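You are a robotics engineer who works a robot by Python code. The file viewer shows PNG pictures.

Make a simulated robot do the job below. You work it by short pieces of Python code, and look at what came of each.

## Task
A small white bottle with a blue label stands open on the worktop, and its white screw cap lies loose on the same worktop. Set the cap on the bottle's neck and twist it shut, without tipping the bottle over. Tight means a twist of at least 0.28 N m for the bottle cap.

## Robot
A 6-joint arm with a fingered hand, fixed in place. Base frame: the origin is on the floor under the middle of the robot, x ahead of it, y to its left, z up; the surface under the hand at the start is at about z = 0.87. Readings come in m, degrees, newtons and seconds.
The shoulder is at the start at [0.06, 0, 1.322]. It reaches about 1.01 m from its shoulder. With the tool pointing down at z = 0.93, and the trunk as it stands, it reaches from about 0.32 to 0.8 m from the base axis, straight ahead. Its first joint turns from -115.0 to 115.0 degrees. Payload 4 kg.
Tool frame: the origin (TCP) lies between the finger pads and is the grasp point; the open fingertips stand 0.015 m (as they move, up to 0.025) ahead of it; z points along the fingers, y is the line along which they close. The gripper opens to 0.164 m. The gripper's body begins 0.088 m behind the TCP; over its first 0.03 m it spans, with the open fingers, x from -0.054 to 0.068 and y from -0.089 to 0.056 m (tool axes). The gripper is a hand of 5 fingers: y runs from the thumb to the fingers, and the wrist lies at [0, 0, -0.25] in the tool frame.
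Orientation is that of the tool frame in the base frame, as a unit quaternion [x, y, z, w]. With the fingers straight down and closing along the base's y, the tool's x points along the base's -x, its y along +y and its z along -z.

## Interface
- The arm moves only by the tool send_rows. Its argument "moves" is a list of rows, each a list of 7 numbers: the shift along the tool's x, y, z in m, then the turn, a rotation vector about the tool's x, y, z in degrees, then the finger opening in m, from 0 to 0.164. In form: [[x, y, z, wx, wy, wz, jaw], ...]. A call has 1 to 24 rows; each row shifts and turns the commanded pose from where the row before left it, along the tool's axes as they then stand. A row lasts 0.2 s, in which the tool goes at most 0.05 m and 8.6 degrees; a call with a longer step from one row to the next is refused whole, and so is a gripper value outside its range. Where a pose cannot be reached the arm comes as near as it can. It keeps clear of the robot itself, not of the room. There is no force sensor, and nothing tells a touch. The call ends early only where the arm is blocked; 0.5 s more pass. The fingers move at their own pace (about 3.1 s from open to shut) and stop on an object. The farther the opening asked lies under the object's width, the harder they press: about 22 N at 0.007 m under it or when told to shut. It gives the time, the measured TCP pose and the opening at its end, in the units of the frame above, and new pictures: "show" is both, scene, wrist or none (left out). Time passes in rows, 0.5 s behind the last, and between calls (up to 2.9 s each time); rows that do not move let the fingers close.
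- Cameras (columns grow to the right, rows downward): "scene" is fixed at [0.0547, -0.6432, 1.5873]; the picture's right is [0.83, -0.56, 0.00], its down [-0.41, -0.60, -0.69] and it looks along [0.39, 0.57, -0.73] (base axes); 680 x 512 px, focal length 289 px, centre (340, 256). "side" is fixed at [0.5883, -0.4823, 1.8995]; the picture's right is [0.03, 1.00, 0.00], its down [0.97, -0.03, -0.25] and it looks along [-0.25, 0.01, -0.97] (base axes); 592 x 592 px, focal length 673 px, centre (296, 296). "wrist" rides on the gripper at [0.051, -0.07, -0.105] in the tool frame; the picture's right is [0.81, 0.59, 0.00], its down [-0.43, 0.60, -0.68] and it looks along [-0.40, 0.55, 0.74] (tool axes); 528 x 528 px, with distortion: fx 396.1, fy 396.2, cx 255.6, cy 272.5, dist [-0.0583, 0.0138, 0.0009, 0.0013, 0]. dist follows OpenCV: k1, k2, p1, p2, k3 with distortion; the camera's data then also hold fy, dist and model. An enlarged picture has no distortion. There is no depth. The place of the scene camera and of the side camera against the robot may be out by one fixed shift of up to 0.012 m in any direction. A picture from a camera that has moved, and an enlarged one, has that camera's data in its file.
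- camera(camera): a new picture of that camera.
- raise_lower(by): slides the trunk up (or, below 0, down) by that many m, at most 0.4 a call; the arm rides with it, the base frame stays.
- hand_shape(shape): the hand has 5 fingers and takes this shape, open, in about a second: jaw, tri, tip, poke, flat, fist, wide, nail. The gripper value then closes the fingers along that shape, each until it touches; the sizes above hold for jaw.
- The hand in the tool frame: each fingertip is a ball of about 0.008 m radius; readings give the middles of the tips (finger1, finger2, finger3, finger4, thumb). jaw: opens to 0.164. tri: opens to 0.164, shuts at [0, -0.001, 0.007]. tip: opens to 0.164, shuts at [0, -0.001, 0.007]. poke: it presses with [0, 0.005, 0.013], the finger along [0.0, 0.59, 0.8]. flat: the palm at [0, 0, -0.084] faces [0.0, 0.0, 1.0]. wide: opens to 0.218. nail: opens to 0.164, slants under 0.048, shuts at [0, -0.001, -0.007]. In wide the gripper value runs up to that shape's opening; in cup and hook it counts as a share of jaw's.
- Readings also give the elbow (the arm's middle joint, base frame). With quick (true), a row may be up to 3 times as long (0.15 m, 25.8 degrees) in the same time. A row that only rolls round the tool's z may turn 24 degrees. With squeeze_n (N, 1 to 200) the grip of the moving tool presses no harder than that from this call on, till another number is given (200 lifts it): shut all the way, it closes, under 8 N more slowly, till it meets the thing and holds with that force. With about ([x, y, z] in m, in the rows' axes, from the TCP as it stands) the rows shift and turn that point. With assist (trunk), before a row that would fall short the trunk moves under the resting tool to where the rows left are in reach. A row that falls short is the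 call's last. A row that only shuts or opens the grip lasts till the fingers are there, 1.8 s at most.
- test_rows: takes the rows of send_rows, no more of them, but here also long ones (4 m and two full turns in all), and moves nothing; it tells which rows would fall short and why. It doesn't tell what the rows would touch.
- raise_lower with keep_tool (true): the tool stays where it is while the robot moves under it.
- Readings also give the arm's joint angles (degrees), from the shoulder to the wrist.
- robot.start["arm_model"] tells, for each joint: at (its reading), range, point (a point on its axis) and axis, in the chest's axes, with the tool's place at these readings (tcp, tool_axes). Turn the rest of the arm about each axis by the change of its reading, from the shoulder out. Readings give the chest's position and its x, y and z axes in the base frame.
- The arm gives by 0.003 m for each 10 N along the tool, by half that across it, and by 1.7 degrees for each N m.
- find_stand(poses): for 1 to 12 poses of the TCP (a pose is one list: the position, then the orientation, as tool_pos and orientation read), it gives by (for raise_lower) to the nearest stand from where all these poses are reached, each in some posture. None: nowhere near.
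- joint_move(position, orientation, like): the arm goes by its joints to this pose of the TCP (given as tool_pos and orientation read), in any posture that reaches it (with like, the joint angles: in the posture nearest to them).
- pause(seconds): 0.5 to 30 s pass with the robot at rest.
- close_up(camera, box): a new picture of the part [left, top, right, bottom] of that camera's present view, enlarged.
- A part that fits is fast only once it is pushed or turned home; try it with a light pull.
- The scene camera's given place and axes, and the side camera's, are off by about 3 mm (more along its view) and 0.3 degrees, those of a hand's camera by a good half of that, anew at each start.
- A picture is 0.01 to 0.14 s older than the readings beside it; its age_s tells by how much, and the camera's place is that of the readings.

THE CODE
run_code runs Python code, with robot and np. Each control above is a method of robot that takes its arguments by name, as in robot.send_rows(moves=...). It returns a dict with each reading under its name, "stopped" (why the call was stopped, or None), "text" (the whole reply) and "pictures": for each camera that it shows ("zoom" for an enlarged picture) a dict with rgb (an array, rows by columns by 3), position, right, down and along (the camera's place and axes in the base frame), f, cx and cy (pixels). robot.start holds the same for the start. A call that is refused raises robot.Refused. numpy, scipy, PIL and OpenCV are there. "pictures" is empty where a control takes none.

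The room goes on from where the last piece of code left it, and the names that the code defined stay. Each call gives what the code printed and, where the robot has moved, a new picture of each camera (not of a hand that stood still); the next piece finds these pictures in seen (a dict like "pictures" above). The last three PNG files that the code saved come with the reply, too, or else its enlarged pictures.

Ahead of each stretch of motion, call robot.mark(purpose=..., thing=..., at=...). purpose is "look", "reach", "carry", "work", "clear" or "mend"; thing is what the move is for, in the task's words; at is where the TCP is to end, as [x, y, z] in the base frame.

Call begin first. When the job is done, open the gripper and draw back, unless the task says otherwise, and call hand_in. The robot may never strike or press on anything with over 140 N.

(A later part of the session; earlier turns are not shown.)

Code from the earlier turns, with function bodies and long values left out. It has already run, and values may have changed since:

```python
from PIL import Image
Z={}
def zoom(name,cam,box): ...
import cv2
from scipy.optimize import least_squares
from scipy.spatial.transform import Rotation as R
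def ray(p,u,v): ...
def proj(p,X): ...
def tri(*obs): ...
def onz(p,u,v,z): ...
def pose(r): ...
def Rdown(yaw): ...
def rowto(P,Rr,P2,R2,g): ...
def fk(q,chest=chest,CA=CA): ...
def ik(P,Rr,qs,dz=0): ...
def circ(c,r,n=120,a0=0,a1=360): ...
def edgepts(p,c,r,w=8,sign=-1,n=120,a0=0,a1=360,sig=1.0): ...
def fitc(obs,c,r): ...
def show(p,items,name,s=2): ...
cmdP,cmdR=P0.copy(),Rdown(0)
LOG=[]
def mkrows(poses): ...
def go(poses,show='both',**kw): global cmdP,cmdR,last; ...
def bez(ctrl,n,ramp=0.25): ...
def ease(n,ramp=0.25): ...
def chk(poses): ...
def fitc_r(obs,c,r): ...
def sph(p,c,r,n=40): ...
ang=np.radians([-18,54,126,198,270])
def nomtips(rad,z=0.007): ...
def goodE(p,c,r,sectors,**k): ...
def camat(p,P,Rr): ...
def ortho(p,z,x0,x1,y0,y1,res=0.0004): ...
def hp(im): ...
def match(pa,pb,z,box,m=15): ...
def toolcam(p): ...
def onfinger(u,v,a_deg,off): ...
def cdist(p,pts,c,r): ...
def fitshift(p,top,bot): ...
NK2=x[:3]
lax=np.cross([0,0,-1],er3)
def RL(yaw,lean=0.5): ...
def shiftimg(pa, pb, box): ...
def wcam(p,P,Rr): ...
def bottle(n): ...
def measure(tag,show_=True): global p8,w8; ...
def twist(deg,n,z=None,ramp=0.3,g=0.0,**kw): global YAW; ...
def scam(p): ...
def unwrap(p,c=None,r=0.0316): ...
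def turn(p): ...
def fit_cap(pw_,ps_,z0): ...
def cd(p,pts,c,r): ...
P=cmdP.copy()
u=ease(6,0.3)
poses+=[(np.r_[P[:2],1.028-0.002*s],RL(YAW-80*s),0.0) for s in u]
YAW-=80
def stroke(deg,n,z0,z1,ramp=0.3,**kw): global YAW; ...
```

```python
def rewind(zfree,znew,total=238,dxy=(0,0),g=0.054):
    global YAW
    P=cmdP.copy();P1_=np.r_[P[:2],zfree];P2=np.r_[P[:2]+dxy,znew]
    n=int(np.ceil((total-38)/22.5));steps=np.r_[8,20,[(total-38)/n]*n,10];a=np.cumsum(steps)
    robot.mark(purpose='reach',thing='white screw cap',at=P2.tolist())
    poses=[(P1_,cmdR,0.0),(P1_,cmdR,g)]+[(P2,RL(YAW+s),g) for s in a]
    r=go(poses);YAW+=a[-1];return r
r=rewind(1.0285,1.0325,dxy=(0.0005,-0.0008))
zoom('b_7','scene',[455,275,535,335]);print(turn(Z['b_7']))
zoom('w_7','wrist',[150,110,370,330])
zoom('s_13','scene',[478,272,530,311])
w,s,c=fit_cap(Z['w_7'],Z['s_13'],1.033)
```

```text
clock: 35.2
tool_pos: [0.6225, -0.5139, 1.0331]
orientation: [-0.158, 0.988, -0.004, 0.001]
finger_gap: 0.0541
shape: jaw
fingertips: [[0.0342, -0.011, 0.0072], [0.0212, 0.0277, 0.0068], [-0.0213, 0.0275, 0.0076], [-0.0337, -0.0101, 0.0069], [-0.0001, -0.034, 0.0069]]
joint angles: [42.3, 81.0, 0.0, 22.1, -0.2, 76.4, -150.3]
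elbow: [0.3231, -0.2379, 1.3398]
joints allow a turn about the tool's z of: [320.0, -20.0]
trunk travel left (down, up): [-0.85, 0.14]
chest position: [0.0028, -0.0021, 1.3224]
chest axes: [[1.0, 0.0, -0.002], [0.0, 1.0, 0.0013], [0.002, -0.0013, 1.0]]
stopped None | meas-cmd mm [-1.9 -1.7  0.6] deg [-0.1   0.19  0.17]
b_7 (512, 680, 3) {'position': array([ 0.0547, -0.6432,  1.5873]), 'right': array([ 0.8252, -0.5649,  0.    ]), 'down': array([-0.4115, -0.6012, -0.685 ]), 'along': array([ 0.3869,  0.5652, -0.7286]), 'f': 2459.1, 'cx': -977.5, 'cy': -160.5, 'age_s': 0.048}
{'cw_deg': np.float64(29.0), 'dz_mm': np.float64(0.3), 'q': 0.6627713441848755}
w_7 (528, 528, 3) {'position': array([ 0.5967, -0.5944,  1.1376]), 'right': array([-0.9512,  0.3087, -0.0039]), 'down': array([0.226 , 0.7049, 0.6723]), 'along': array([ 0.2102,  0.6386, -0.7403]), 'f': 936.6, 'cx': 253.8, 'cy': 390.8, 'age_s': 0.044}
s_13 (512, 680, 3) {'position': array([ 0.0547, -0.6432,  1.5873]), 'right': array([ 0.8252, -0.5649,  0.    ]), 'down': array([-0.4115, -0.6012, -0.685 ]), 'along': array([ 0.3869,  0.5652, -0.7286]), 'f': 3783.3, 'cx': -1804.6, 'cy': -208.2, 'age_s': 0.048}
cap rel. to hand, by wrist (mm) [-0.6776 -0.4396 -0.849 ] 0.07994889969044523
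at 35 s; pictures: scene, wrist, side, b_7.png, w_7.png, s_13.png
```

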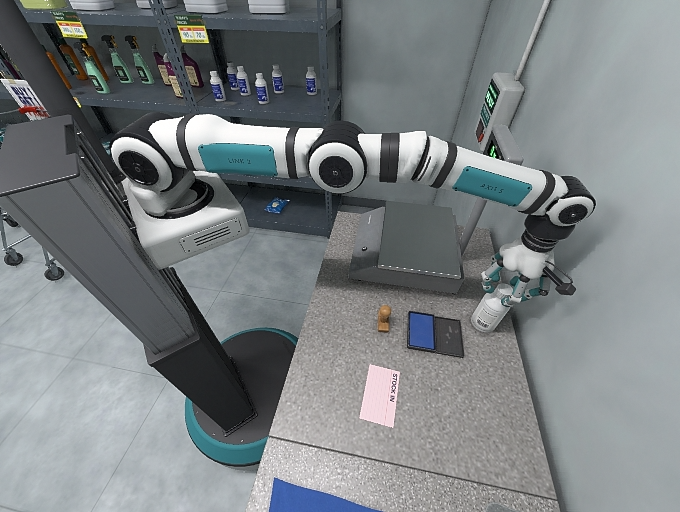

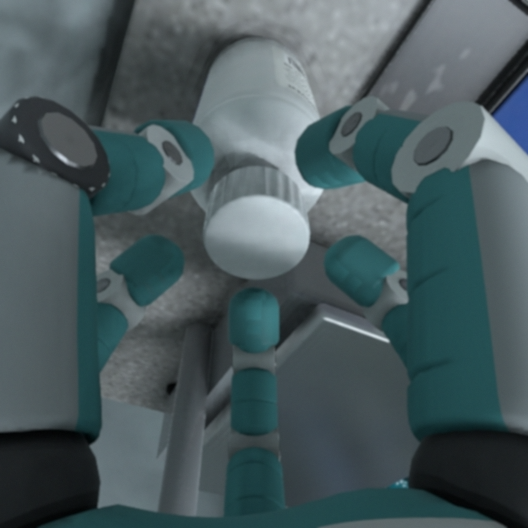

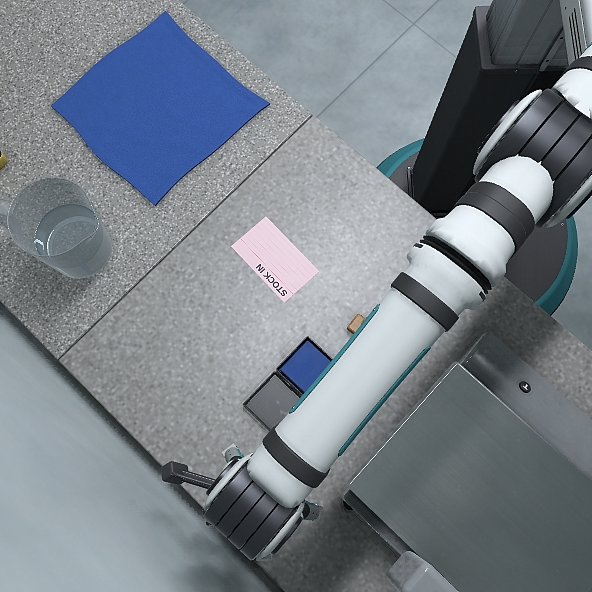

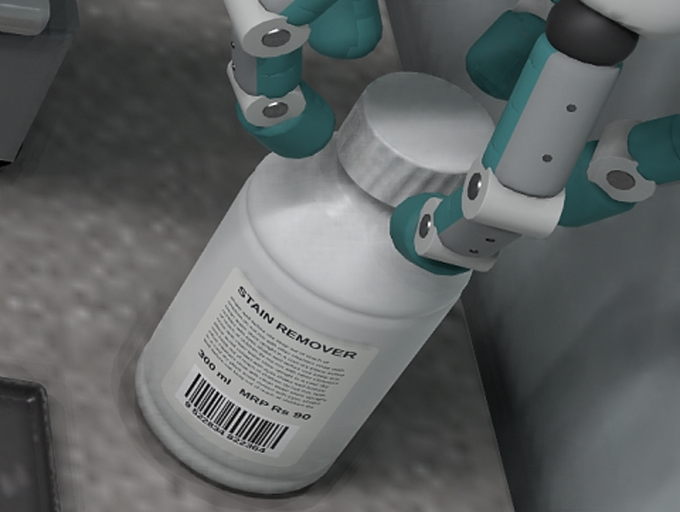

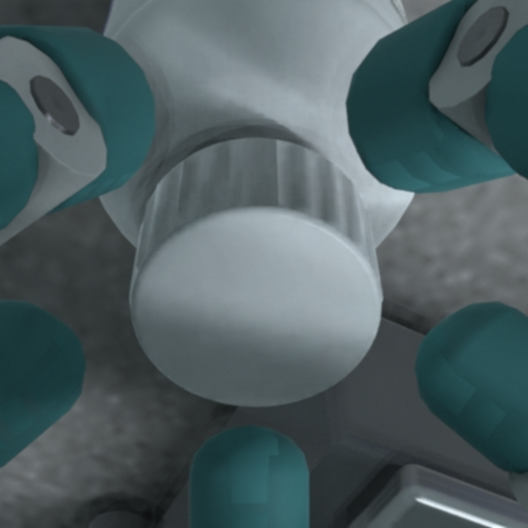

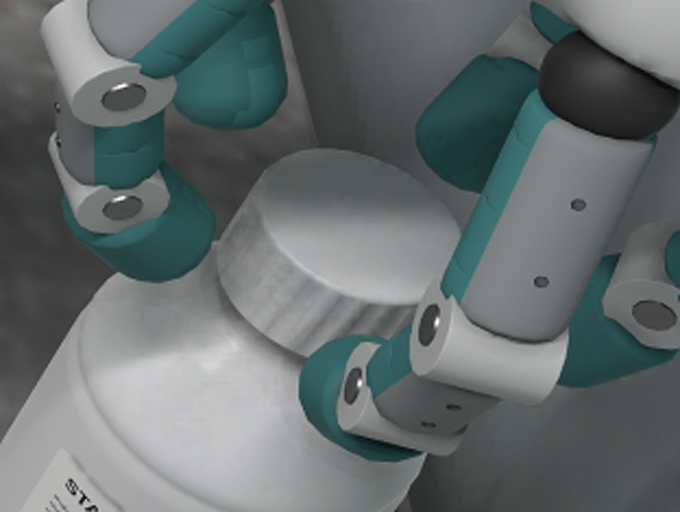

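```python
robot.mark(purpose='work',thing='white screw cap',at=[*cmdP[:2],1.026])
XY=cmdP[:2]+[-0.0005,-0.0003]
poses=[(np.r_[XY,1.031],cmdR,0.045),(np.r_[XY,1.031],cmdR,0.0),(np.r_[XY,1.026],cmdR,0.0),(np.r_[XY,1.022],cmdR,0.0)]
poses[1:1]=[]
u=ease(6,0.3)
poses+=[(np.r_[XY,1.022-0.002*s],RL(YAW-80*s),0.0) for s in u]
r=go(poses);YAW-=80
zoom('b_8','scene',[455,275,535,335]);print(turn(Z['b_8']))
zoom('w_8','wrist',[150,110,370,330])
```

```text
clock: 38.4
tool_pos: [0.6227, -0.5136, 1.0274]
orientation: [0.516, 0.856, -0.004, 0.005]
finger_gap: 0.0317
shape: jaw
fingertips: [[0.0217, -0.0074, 0.0066], [0.0135, 0.0189, 0.0064], [-0.0133, 0.0183, 0.0054], [-0.0208, -0.0067, 0.0048], [-0.0001, -0.0221, 0.0063]]
joint angles: [42.3, 82.2, 0.0, 20.8, -0.2, 76.3, -70.1]
elbow: [0.322, -0.2362, 1.3329]
joints allow a turn about the tool's z of: [240.0, -100.0]
trunk travel left (down, up): [-0.85, 0.14]
chest position: [0.0009, -0.0004, 1.3215]
chest axes: [[1.0, 0.0001, -0.0008], [-0.0001, 1.0, 0.0005], [0.0008, -0.0005, 1.0]]
stopped None | meas-cmd mm [-1.2 -1.1  7.4] deg [-0.35  0.11 -0.16]
b_8 (512, 680, 3) {'position': array([ 0.0547, -0.6432,  1.5873]), 'right': array([ 0.8252, -0.5649,  0.    ]), 'down': array([-0.4115, -0.6012, -0.685 ]), 'along': array([ 0.3869,  0.5652, -0.7286]), 'f': 2459.1, 'cx': -977.5, 'cy': -160.5, 'age_s': 0.035}
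{'cw_deg': np.float64(33.5), 'dz_mm': np.float64(1.3499999999999999), 'q': 0.7542939186096191}
w_8 (528, 528, 3) {'position': array([ 0.5377, -0.4992,  1.1312]), 'right': array([ 0.1414,  0.9899, -0.0095]), 'down': array([ 0.7237, -0.0968,  0.6832]), 'along': array([ 0.6755, -0.1034, -0.7301]), 'f': 936.6, 'cx': 253.8, 'cy': 390.8, 'age_s': 0.031}
at 38 s; pictures: scene, wrist, side, b_8.png, w_8.png
```

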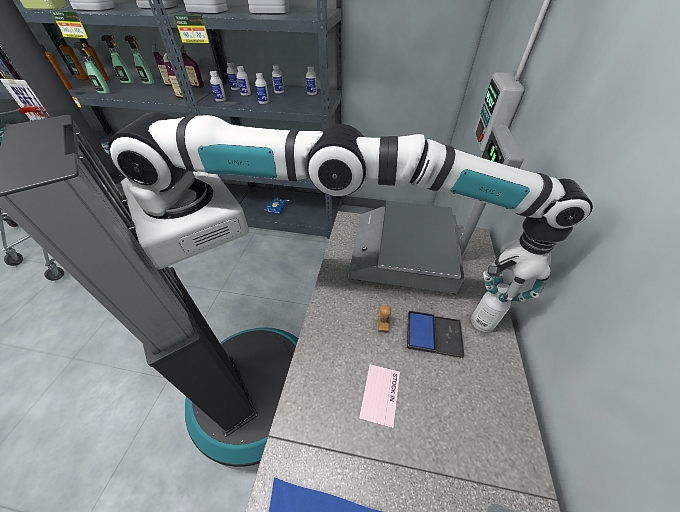

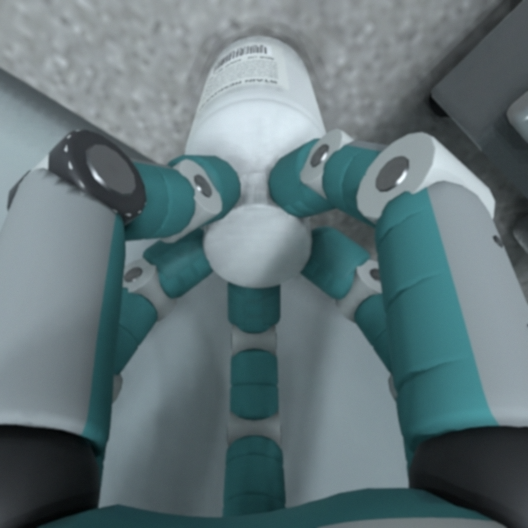

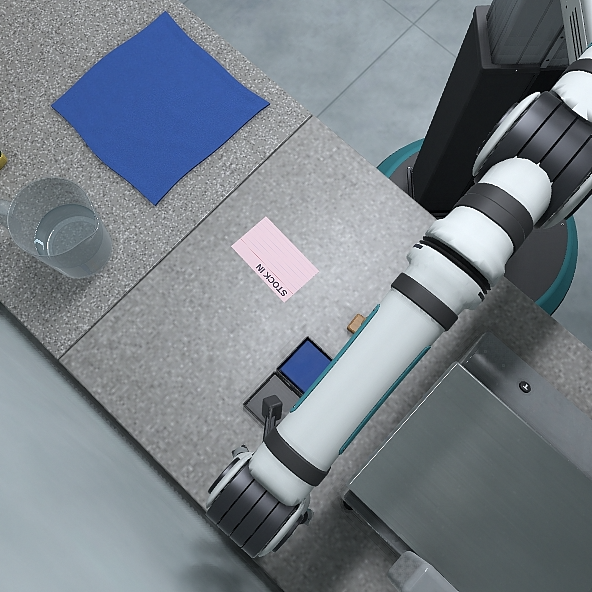

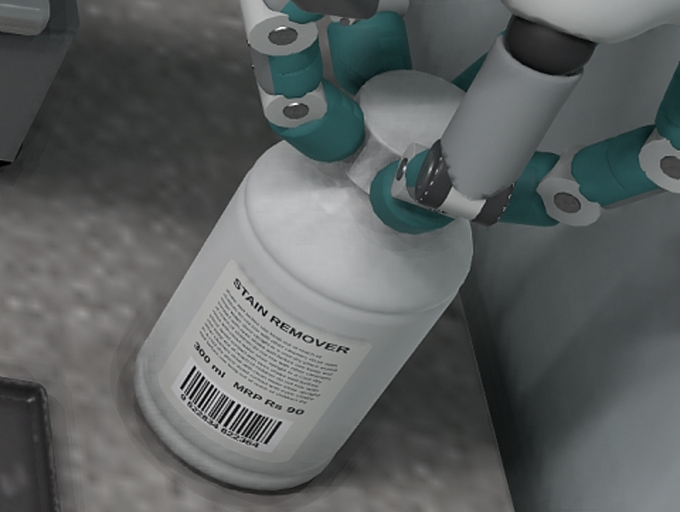

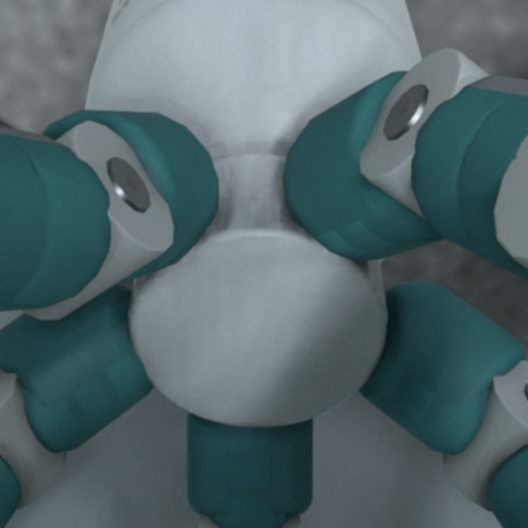

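```python
def stroke(deg,n,z0,z1,e=(0,0),ramp=0.3,**kw):
    global YAW
    P=cmdP.copy();u=ease(n,ramp);e=np.r_[e,0];Cc=P+cmdR.apply(e)
    poses=[]
    if z0 is not None: poses.append((np.r_[P[:2],z0],cmdR,0.0))
    else: z0=P[2]
    for s in u:
        Rr=RL(YAW-deg*s);poses.append((np.r_[(Cc-Rr.apply(e))[:2],z0+(z1-z0)*s],Rr,0.0))
    r=go(poses,**kw);YAW-=deg;return r
r=stroke(80,6,None,1.017,e=(0.0007,0.0007))
zoom('b_9','scene',[455,275,535,335]);print(turn(Z['b_9']))
zoom('w_9b','wrist',[150,110,370,330])
```

```text
clock: 40.1
tool_pos: [0.623, -0.5119, 1.0258]
orientation: [0.945, 0.327, 0.003, 0.008]
finger_gap: 0.0316
shape: jaw
fingertips: [[0.022, -0.0073, 0.0055], [0.0135, 0.0189, 0.0064], [-0.0133, 0.0183, 0.0054], [-0.0208, -0.0067, 0.0048], [-0.0004, -0.0219, 0.0051]]
joint angles: [42.3, 81.0, 0.0, 23.3, -0.1, 74.8, 9.6]
elbow: [0.3203, -0.2413, 1.3388]
joints allow a turn about the tool's z of: [160.0, -180.0]
trunk travel left (down, up): [-0.85, 0.14]
chest position: [0.0007, 0.0, 1.3215]
chest axes: [[1.0, 0.0001, -0.0007], [-0.0001, 1.0, 0.0002], [0.0007, -0.0002, 1.0]]
stopped None | meas-cmd mm [-0.21 -0.47  8.8 ] deg [-0.42 -0.25  0.17]
b_9 (512, 680, 3) {'position': array([ 0.0547, -0.6432,  1.5873]), 'right': array([ 0.8252, -0.5649,  0.    ]), 'down': array([-0.4115, -0.6012, -0.685 ]), 'along': array([ 0.3869,  0.5652, -0.7286]), 'f': 2459.1, 'cx': -977.5, 'cy': -160.5, 'age_s': 0.028}
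{'cw_deg': np.float64(34.0), 'dz_mm': np.float64(2.1), 'q': 0.674193799495697}
w_9b (528, 528, 3) {'position': array([ 0.618 , -0.4242,  1.1294]), 'right': array([0.9993, 0.036 , 0.0092]), 'down': array([ 0.0199, -0.7268,  0.6866]), 'along': array([ 0.0314, -0.6858, -0.727 ]), 'f': 936.6, 'cx': 253.8, 'cy': 390.8, 'age_s': 0.024}
at 40 s; pictures: scene, wrist, side, b_9.png, w_9b.png
```

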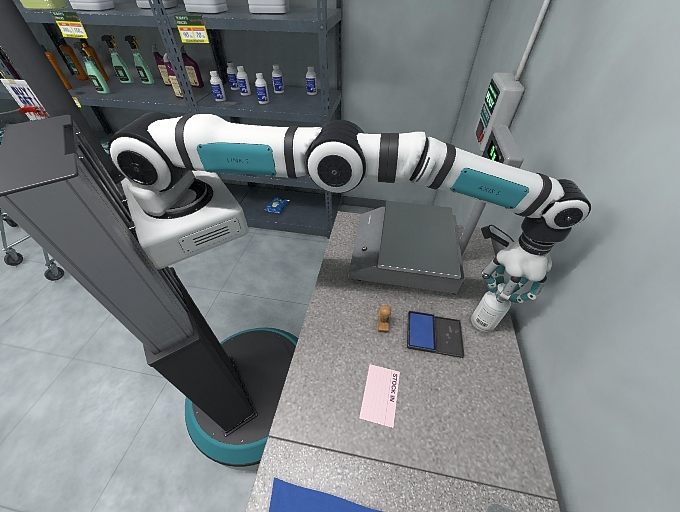

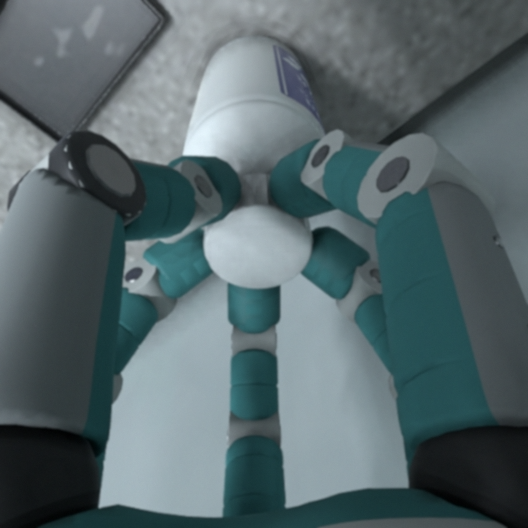

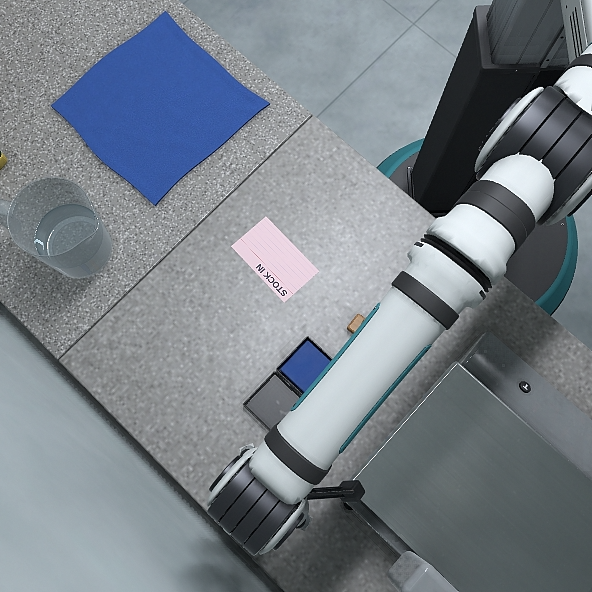

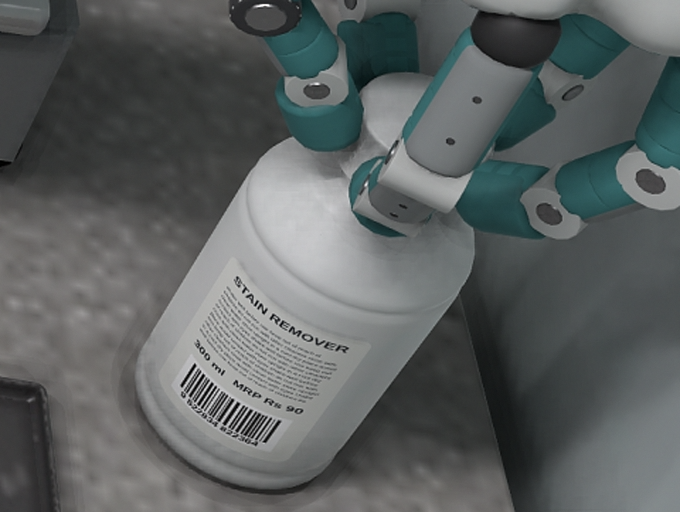

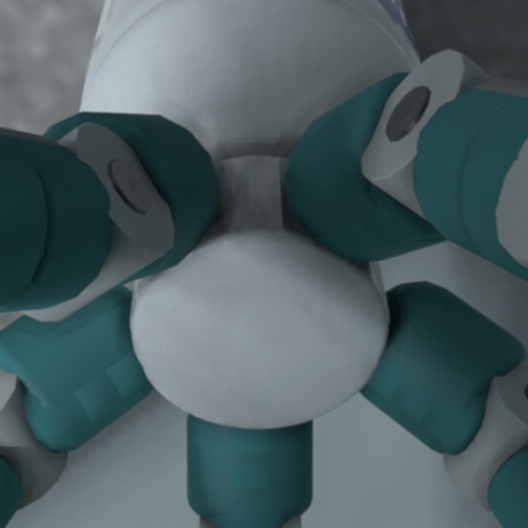

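```python
r=stroke(78,6,None,1.015,e=(0.0007,0.0007))
zoom('b_10','scene',[455,275,535,335]);print(turn(Z['b_10']))
zoom('w_10b','wrist',[150,110,370,330])
```

```text
clock: 41.6
tool_pos: [0.624, -0.5114, 1.0243]
orientation: [0.939, -0.343, 0.008, 0.003]
finger_gap: 0.0317
shape: jaw
fingertips: [[0.0217, -0.008, 0.0057], [0.0135, 0.0189, 0.0064], [-0.0133, 0.0183, 0.0054], [-0.0182, -0.0069, 0.004], [-0.0004, -0.0219, 0.0051]]
joint angles: [42.2, 81.4, 0.0, 22.8, 0.0, 74.9, 87.9]
elbow: [0.3228, -0.2354, 1.3346]
joints allow a turn about the tool's z of: [80.0, -260.0]
trunk travel left (down, up): [-0.85, 0.14]
chest position: [0.0002, 0.0008, 1.3219]
chest axes: [[1.0, 0.0001, -0.0005], [-0.0001, 1.0, 0.0], [0.0005, 0.0, 1.0]]
stopped None | meas-cmd mm [-0.1  -0.83  9.3 ] deg [-0.3  -0.38 -0.13]
b_10 (512, 680, 3) {'position': array([ 0.0547, -0.6432,  1.5873]), 'right': array([ 0.8252, -0.5649,  0.    ]), 'down': array([-0.4115, -0.6012, -0.685 ]), 'along': array([ 0.3869,  0.5652, -0.7286]), 'f': 2459.1, 'cx': -977.5, 'cy': -160.5, 'age_s': 0.022}
{'cw_deg': np.float64(34.75), 'dz_mm': np.float64(3.15), 'q': 0.5968929529190063}
w_10b (528, 528, 3) {'position': array([ 0.7061, -0.4883,  1.1306]), 'right': array([ 0.2399, -0.9707,  0.0149]), 'down': array([-0.7225, -0.1683,  0.6705]), 'along': array([-0.6484, -0.1716, -0.7418]), 'f': 936.6, 'cx': 253.8, 'cy': 390.8, 'age_s': 0.051}
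at 42 s; pictures: scene, wrist, side, b_10.png, w_10b.png
```

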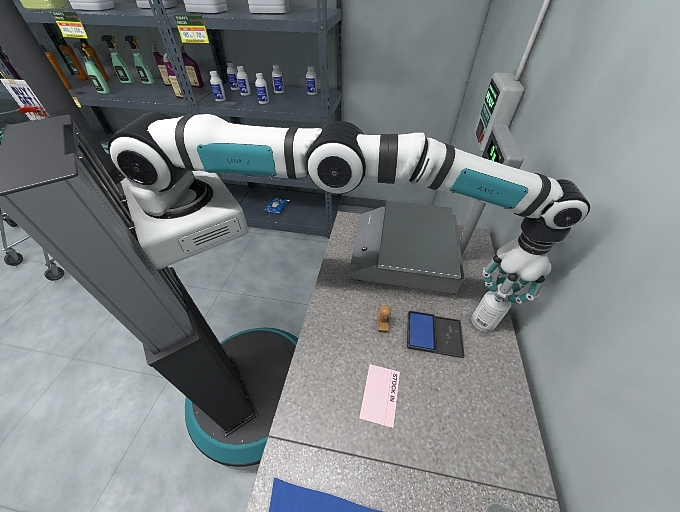

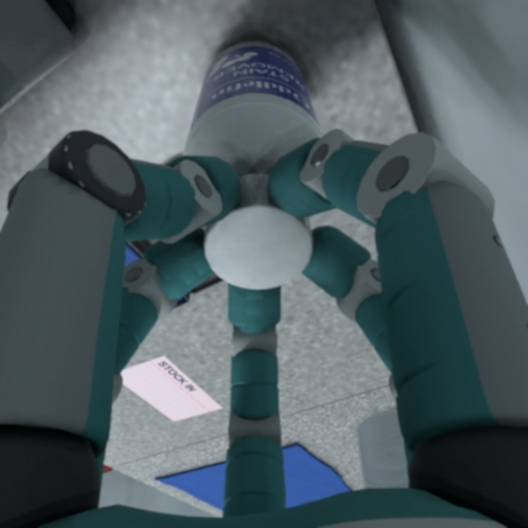

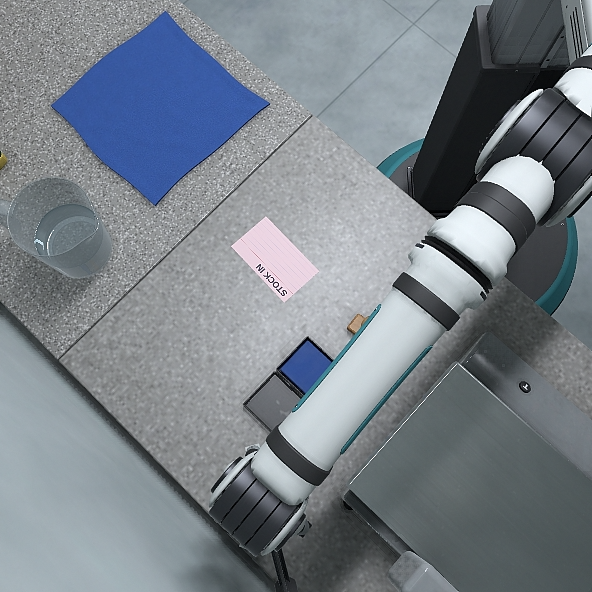

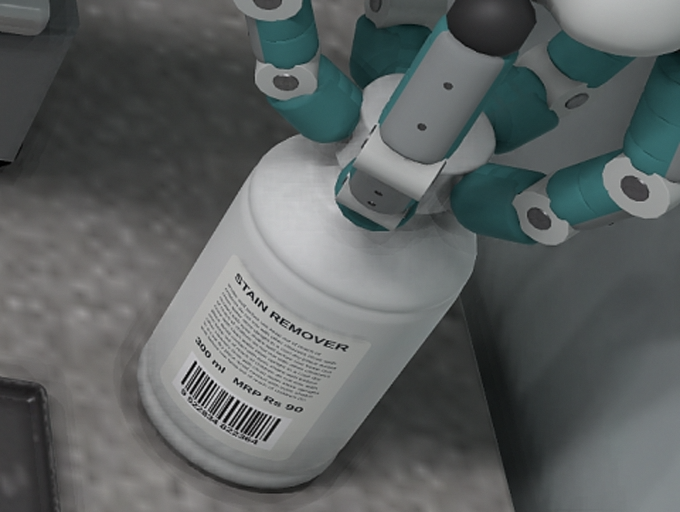

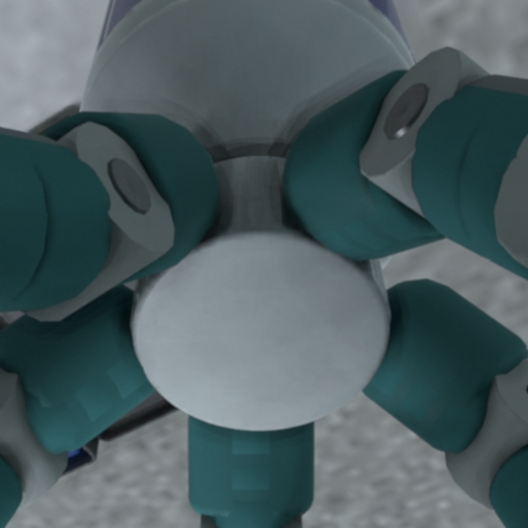

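```python
r=rewind(1.024,1.0285,dxy=(0.0,-0.0005))
zoom('b_11','scene',[455,275,535,335]);print(turn(Z['b_11']))
zoom('w_11','wrist',[150,110,370,330])
zoom('s_14','scene',[478,272,530,311])
w,s,c=fit_cap(Z['w_11'],Z['s_14'],1.029)
```

```text
clock: 45.9
tool_pos: [0.6216, -0.5106, 1.0293]
orientation: [-0.155, 0.988, -0.003, 0.004]
finger_gap: 0.0551
shape: jaw
fingertips: [[0.0335, -0.0116, 0.0062], [0.0216, 0.0289, 0.0069], [-0.0211, 0.028, 0.0062], [-0.034, -0.0115, 0.0066], [-0.0002, -0.0352, 0.006]]
joint angles: [42.4, 80.3, 0.0, 24.0, 0.2, 75.1, -150.3]
elbow: [0.3222, -0.2386, 1.3446]
joints allow a turn about the tool's z of: [320.0, -20.0]
trunk travel left (down, up): [-0.85, 0.14]
chest position: [0.0026, -0.001, 1.3208]
chest axes: [[1.0, 0.0, -0.0018], [0.0, 1.0, 0.0012], [0.0018, -0.0012, 1.0]]
stopped None | meas-cmd mm [-2.5   0.47  0.8 ] deg [ 0.07 -0.14 -0.17]
b_11 (512, 680, 3) {'position': array([ 0.0547, -0.6432,  1.5873]), 'right': array([ 0.8252, -0.5649,  0.    ]), 'down': array([-0.4115, -0.6012, -0.685 ]), 'along': array([ 0.3869,  0.5652, -0.7286]), 'f': 2459.1, 'cx': -977.5, 'cy': -160.5, 'age_s': 0.037}
{'cw_deg': np.float64(35.0), 'dz_mm': np.float64(3.4499999999999997), 'q': 0.5643885135650635}
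w_11 (528, 528, 3) {'position': array([ 0.5961, -0.5919,  1.1343]), 'right': array([-0.9503,  0.3112, -0.009 ]), 'down': array([0.2236, 0.7024, 0.6758]), 'along': array([ 0.2166,  0.6402, -0.7371]), 'f': 936.6, 'cx': 253.8, 'cy': 390.8, 'age_s': 0.034}
s_14 (512, 680, 3) {'position': array([ 0.0547, -0.6432,  1.5873]), 'right': array([ 0.8252, -0.5649,  0.    ]), 'down': array([-0.4115, -0.6012, -0.685 ]), 'along': array([ 0.3869,  0.5652, -0.7286]), 'f': 3783.3, 'cx': -1804.6, 'cy': -208.2, 'age_s': 0.037}
cap rel. to hand, by wrist (mm) [ 1.4093 -0.6084 -0.3413] 0.0910116475918172
at 46 s; pictures: scene, wrist, side, b_11.png, w_11.png, s_14.png
```

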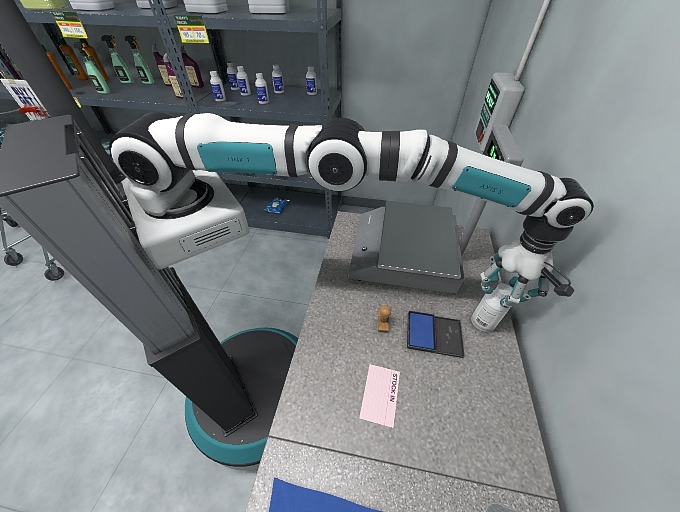

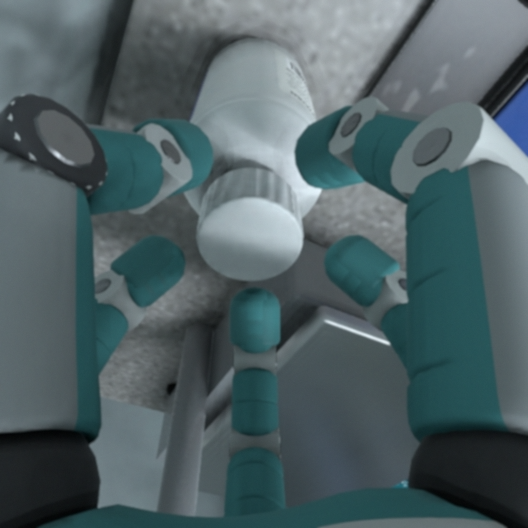

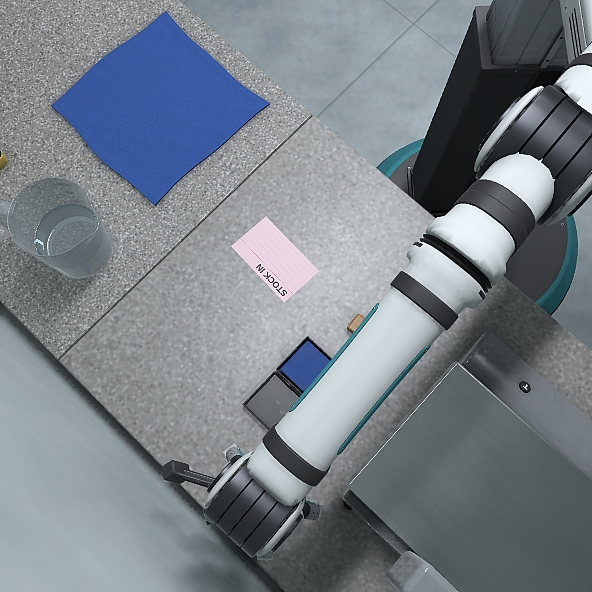

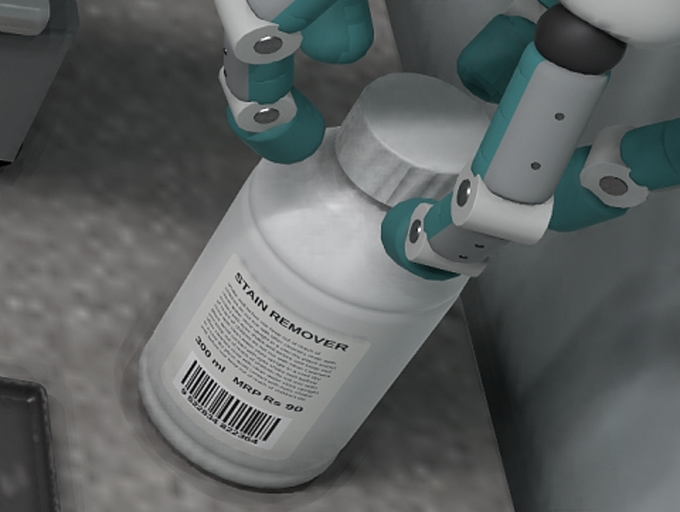

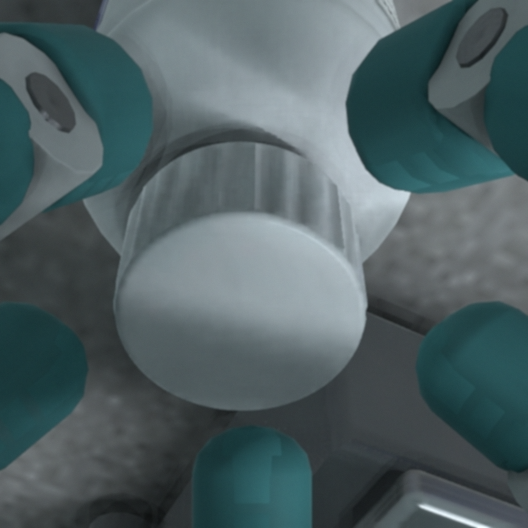

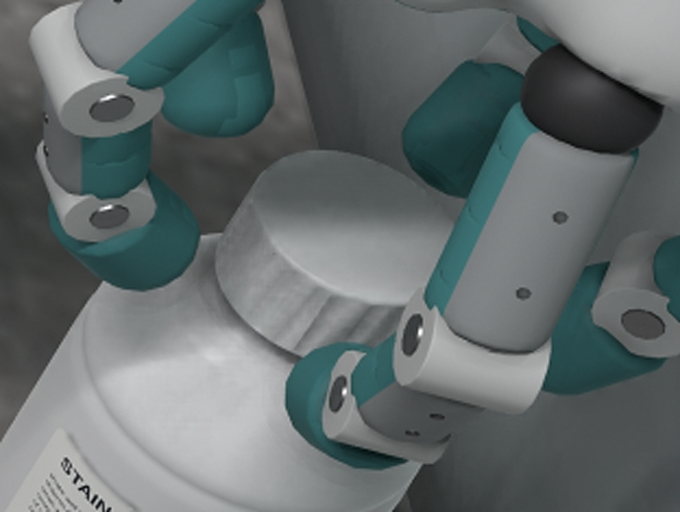

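```python
def RL(yaw,lean=0.7): return R.from_rotvec(np.radians(lean)*lax)*Rdown(yaw)
XY=cmdP[:2]+[0.0013,-0.0006]
Rn=RL(YAW)
poses=[(np.r_[XY,1.0278],Rn,0.045),(np.r_[XY,1.0278],Rn,0.0),(np.r_[XY,1.022],Rn,0.0),(np.r_[XY,1.017],Rn,0.0)]
u=ease(5,0.35)
poses+=[(np.r_[XY,1.017-0.002*s],RL(YAW-55*s),0.0) for s in u]
t=robot.test_rows(moves=mkrows(poses+[(np.r_[XY,1.008],RL(YAW-55),0.0)]))['text'];print(t)
if t.startswith('every row'):
    robot.mark(purpose='work',thing='white screw cap',at=[*XY,1.024])
    r=go(poses);YAW-=55
    zoom('b_12','scene',[455,275,535,335]);print(turn(Z['b_12']))
    zoom('w_12','wrist',[150,110,370,330])
```

```text
every row is in reach
fingertips at the last pose, as now bent (base frame): [[0.59, -0.501, 1.001], [0.624, -0.477, 1.001], [0.657, -0.503, 1.002], [0.643, -0.541, 1.003], [0.603, -0.54, 1.002]]
clock: 49.3
tool_pos: [0.6245, -0.5123, 1.0258]
orientation: [0.318, 0.948, -0.004, 0.008]
finger_gap: 0.0317
shape: jaw
fingertips: [[0.0214, -0.0074, 0.0055], [0.0128, 0.0173, 0.0061], [-0.0107, 0.0182, 0.0068], [-0.0224, -0.0061, 0.0054], [0.0, -0.0229, 0.0065]]
joint angles: [42.2, 82.1, 0.0, 21.4, -0.1, 75.5, -95.1]
elbow: [0.3245, -0.2395, 1.3338]
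joints allow a turn about the tool's z of: [260.0, -70.0]
trunk travel left (down, up): [-0.85, 0.14]
chest position: [0.0002, -0.0006, 1.3228]
chest axes: [[1.0, 0.0, -0.0006], [0.0, 1.0, 0.0003], [0.0006, -0.0003, 1.0]]
stopped None | meas-cmd mm [-0.9  -0.63 10.8 ] deg [-0.25 -0.21 -0.09]
b_12 (512, 680, 3) {'position': array([ 0.0547, -0.6432,  1.5873]), 'right': array([ 0.8252, -0.5649,  0.    ]), 'down': array([-0.4115, -0.6012, -0.685 ]), 'along': array([ 0.3869,  0.5652, -0.7286]), 'f': 2459.1, 'cx': -977.5, 'cy': -160.5, 'age_s': 0.023}
{'cw_deg': np.float64(21.0), 'dz_mm': np.float64(3.0), 'q': 0.29472455382347107}
w_12 (528, 528, 3) {'position': array([ 0.5424, -0.5341,  1.1292]), 'right': array([-0.2903,  0.9568, -0.0164]), 'down': array([0.6953, 0.2226, 0.6834]), 'along': array([ 0.6575,  0.187 , -0.7299]), 'f': 936.6, 'cx': 253.8, 'cy': 390.8, 'age_s': 0.053}
at 49 s; pictures: scene, wrist, side, b_12.png, w_12.png
```

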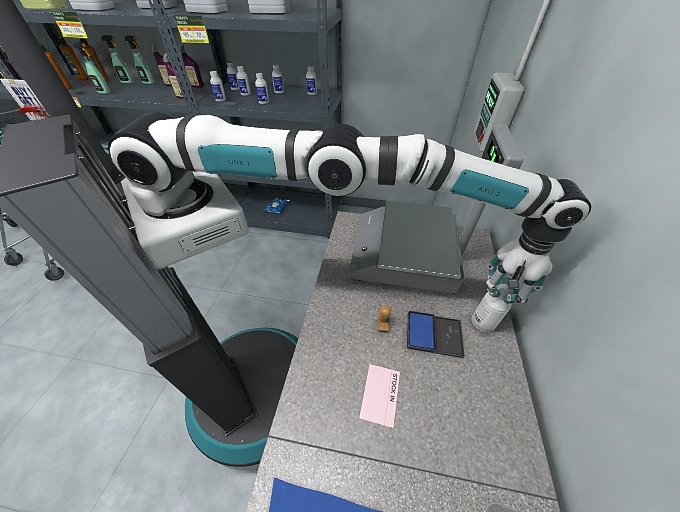

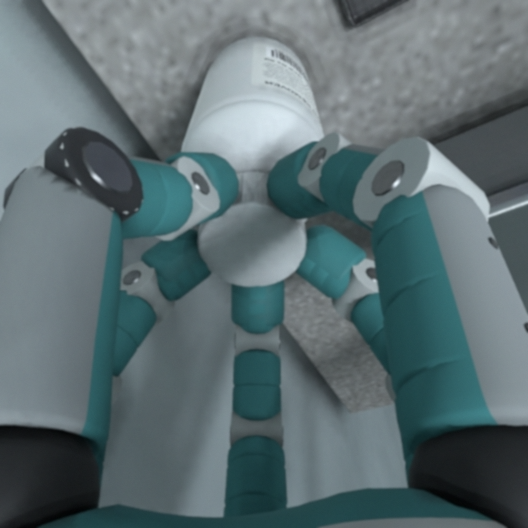

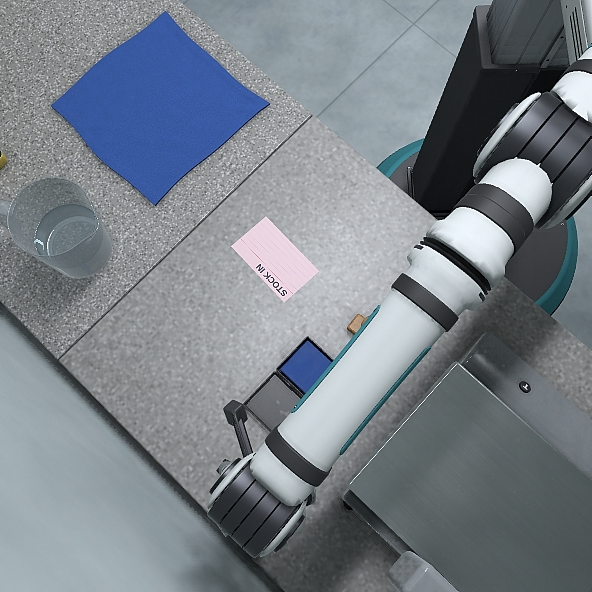

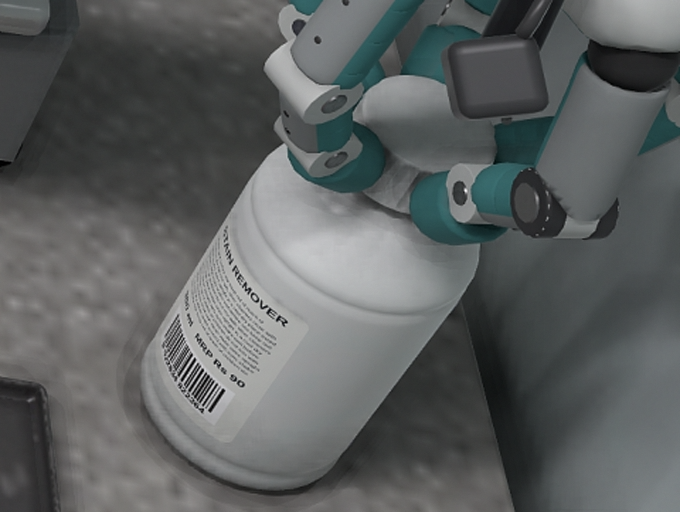

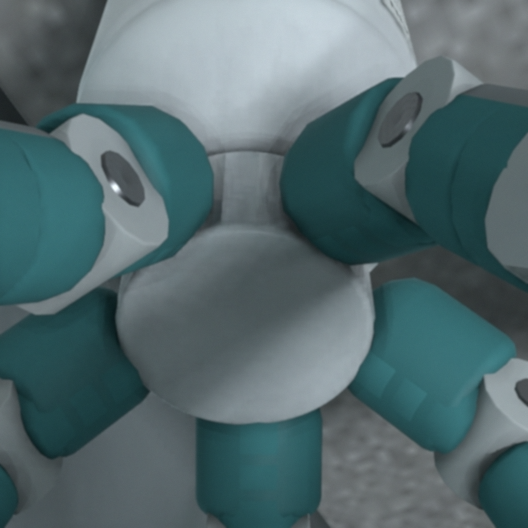

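```python
def basefit(p,c0):
    # bottle axis from the silhouette of its foot
    s=scam(p);c=np.r_[c0[:2],0.8795]
    for it in range(3):
        E=goodE(s,c,0.0312,[(125,255)],w=6,sig=1.0)
        o=least_squares(lambda x: cd(s,E[:,:2],np.r_[x,c[2]],0.0312),c[:2],x_scale=.001,loss='soft_l1',f_scale=0.2);c[:2]=o.x
    return c
def unwrap2(p,c,a0=110,a1=275):
    az=np.radians(np.arange(a0,a1,0.25));zs=np.arange(0.975,0.885,-0.00015);A_,Z_=np.meshgrid(az,zs)
    X=np.stack([c[0]+0.031*np.cos(A_),c[1]+0.031*np.sin(A_),Z_],-1).reshape(-1,3)
    uv=proj(scam(p),X).reshape(*A_.shape,2).astype(np.float32)-.5
    return cv2.remap(p['rgb'],uv[...,0],uv[...,1],cv2.INTER_CUBIC)
ims=[]
for k in ('scene_b','b_11','b_12'):
    c=basefit(Z[k],NK2);print(k,(c-NK2)[:2]*1000);ims.append(unwrap2(Z[k],c))
Image.fromarray(np.hstack(ims)).save('a.png')
zoom('rib0','wrist',[225,160,285,220])
zoom('lab0','wrist',[190,20,340,170])
def fang(r):
    t=np.array(r['fingertips']);a=(np.degrees(np.arctan2(t[:,1],t[:,0]))-np.degrees(ang)+180)%360-180;return a.round(1),a.mean().round(2)
for P_,R_,r_ in LOG[8:]:
    j=r_['joint angles'];print(r_['clock'],fang(r_),'lag',np.degrees((pose(r_)[1]*R_.inv()).as_rotvec())[2].round(2),'j1+j7',round(j[0]+j[6],1),'dz',round((r_['tool_pos'][2]-P_[2])*1000,1))
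```

```text
scene_b [-1.8343 -1.2387]
b_11 [ 0.4314 -3.2921]
b_12 [ 0.3758 -4.0278]
rib0 (528, 528, 3) {'position': array([ 0.5424, -0.5341,  1.1292]), 'right': array([-0.2903,  0.9568, -0.0164]), 'down': array([0.6953, 0.2226, 0.6834]), 'along': array([ 0.6575,  0.187 , -0.7299]), 'f': 3452.4, 'cx': 269.6, 'cy': 985.9, 'age_s': 0.053}
lab0 (528, 528, 3) {'position': array([ 0.5424, -0.5341,  1.1292]), 'right': array([-0.2903,  0.9568, -0.0164]), 'down': array([0.6953, 0.2226, 0.6834]), 'along': array([ 0.6575,  0.187 , -0.7299]), 'f': 1338.5, 'cx': 232.2, 'cy': 875.7, 'age_s': 0.053}
20.9 (array([ 0.6, -0.4,  2.8, -0.8,  1.3]), np.float64(0.73)) lag -0.13 j1+j7 130.2 dz 2.0
25.0 (array([-1.4,  1. , -1.2, -1.1,  0.2]), np.float64(-0.52)) lag 0.17 j1+j7 -108.2 dz -0.1
28.1 (array([-0.7,  0.3,  0.3, -0.9, -0.5]), np.float64(-0.3)) lag -0.01 j1+j7 -28.0 dz 4.3
29.6 (array([-0.7,  0.3,  0.3, -0.9, -0.5]), np.float64(-0.3)) lag 0.07 j1+j7 52.0 dz 7.1
31.1 (array([-0.7,  0.3,  0.3, -0.9, -0.5]), np.float64(-0.3)) lag -0.13 j1+j7 130.1 dz 7.9
35.2 (array([ 0.2, -1.4,  1.8, -1.3, -0.2]), np.float64(-0.2)) lag 0.17 j1+j7 -108.0 dz 0.6
38.4 (array([-0.8,  0.5,  0. , -0.1, -0.3]), np.float64(-0.15)) lag -0.16 j1+j7 -27.8 dz 7.4
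40.1 (array([-0.4,  0.5,  0. , -0.1, -1. ]), np.float64(-0.22)) lag 0.17 j1+j7 51.9 dz 8.8
41.6 (array([-2.2,  0.5,  0. ,  2.8, -1. ]), np.float64(-0.01)) lag -0.13 j1+j7 130.1 dz 9.3
45.9 (array([-1.1, -0.8,  1. ,  0.7, -0.3]), np.float64(-0.1)) lag -0.17 j1+j7 -107.9 dz 0.8
49.3 (array([-1.1, -0.5, -5.5, -2.8,  0. ]), np.float64(-1.98)) lag -0.09 j1+j7 -52.9 dz 10.8
at 49 s; pictures: a.png, rib0.png, lab0.png
```

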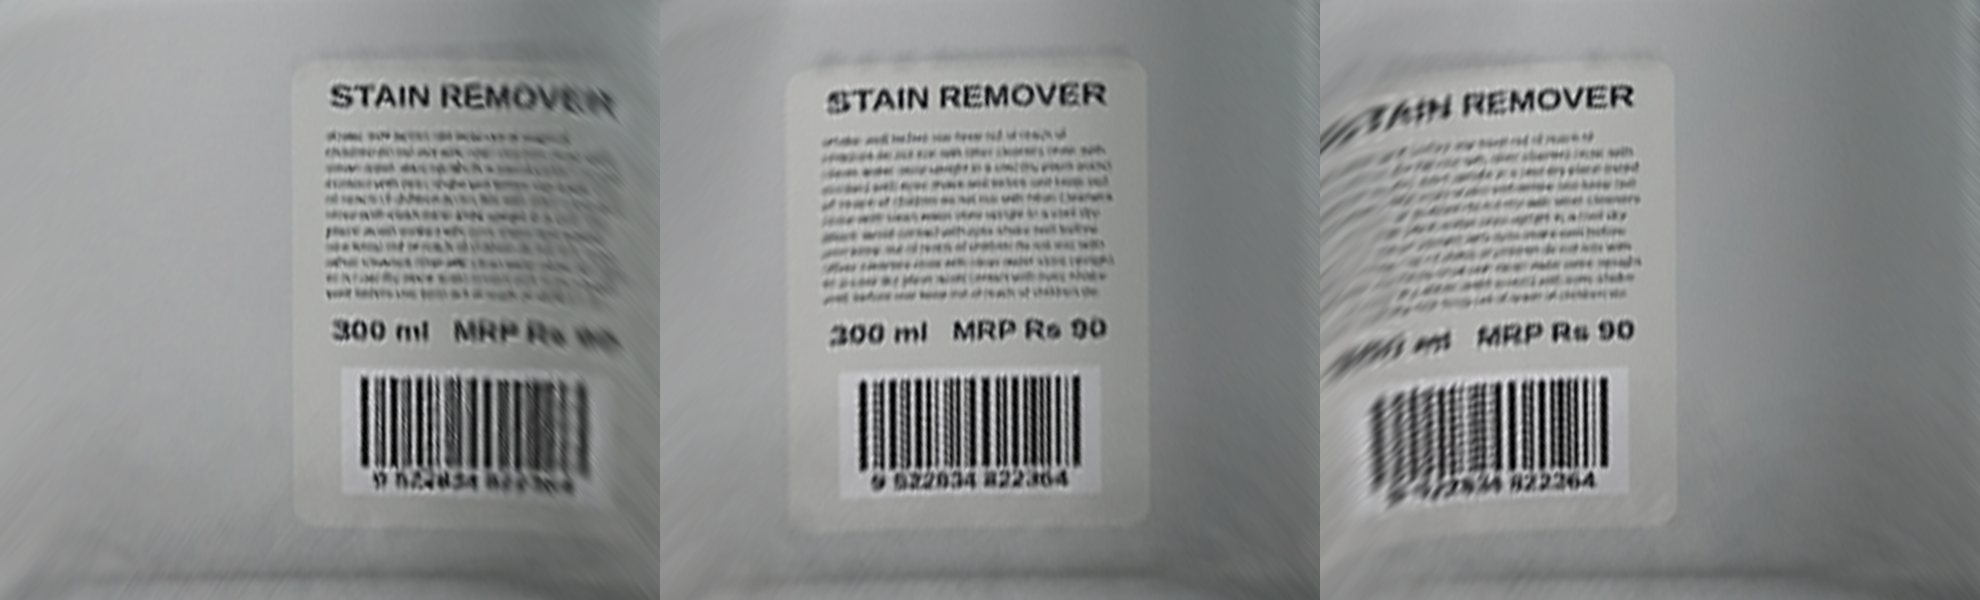

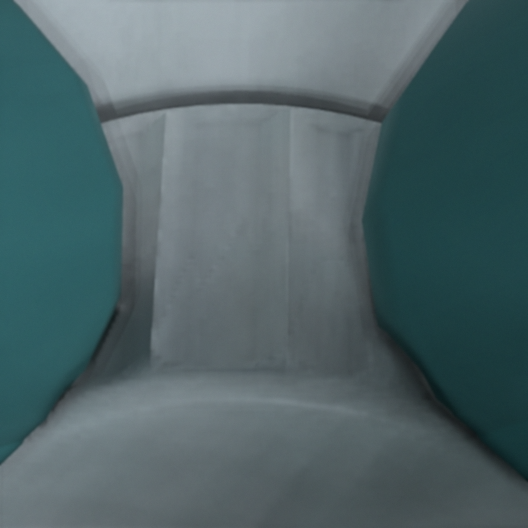

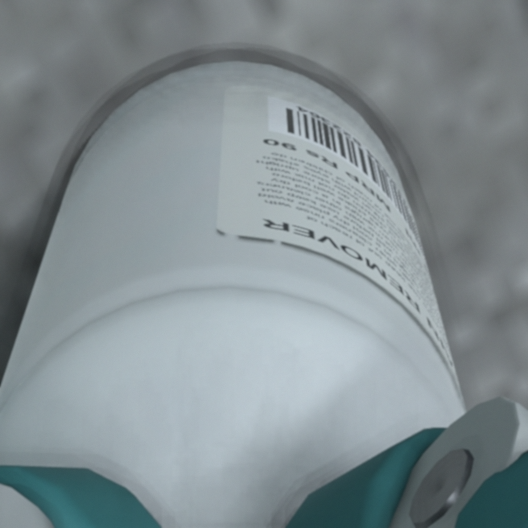

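```python
P=cmdP.copy()
poses=[(np.r_[P[:2],1.0115],cmdR,0.0),(np.r_[P[:2],1.0085],cmdR,0.0)]
u=ease(4,0.4)
poses+=[(np.r_[P[:2],1.0085-0.001*s],RL(YAW-25*s),0.0) for s in u]
r=go(poses);YAW-=25
print(fang(r))
zoom('b_13','scene',[455,275,535,335])
zoom('rib1','wrist',[225,160,285,220])
zoom('lab1','wrist',[190,20,340,170])
```

```text
clock: 50.8
tool_pos: [0.6231, -0.5134, 1.0235]
orientation: [0.514, 0.858, -0.005, 0.01]
finger_gap: 0.0321
shape: jaw
fingertips: [[0.0213, -0.0081, 0.0052], [0.0134, 0.0169, 0.006], [-0.0101, 0.0195, 0.0061], [-0.0226, -0.0059, 0.0057], [0.0, -0.0229, 0.0065]]
joint angles: [42.2, 82.9, 0.0, 20.0, -0.3, 75.9, -70.3]
elbow: [0.3229, -0.2385, 1.3273]
joints allow a turn about the tool's z of: [240.0, -100.0]
trunk travel left (down, up): [-0.85, 0.14]
chest position: [-0.0003, 0.0015, 1.3233]
chest axes: [[1.0, -0.0001, 0.0002], [0.0001, 1.0, -0.0004], [-0.0002, 0.0004, 1.0]]
stopped None | meas-cmd mm [-2.3  -1.73 16.  ] deg [-0.61 -0.17  0.15]
(array([-2.8, -2.4, -8.6, -3.4,  0. ]), np.float64(-3.44))
b_13 (512, 680, 3) {'position': array([ 0.0547, -0.6432,  1.5873]), 'right': array([ 0.8252, -0.5649,  0.    ]), 'down': array([-0.4115, -0.6012, -0.685 ]), 'along': array([ 0.3869,  0.5652, -0.7286]), 'f': 2459.1, 'cx': -977.5, 'cy': -160.5, 'age_s': 0.051}
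rib1 (528, 528, 3) {'position': array([ 0.537 , -0.4996,  1.1277]), 'right': array([ 0.1365,  0.9905, -0.0161]), 'down': array([ 0.7211, -0.0882,  0.6872]), 'along': array([ 0.6792, -0.1054, -0.7263]), 'f': 3452.4, 'cx': 269.6, 'cy': 985.9, 'age_s': 0.047}
lab1 (528, 528, 3) {'position': array([ 0.537 , -0.4996,  1.1277]), 'right': array([ 0.1365,  0.9905, -0.0161]), 'down': array([ 0.7211, -0.0882,  0.6872]), 'along': array([ 0.6792, -0.1054, -0.7263]), 'f': 1338.5, 'cx': 232.2, 'cy': 875.7, 'age_s': 0.047}
at 51 s; pictures: scene, wrist, side, b_13.png, rib1.png, lab1.png
```

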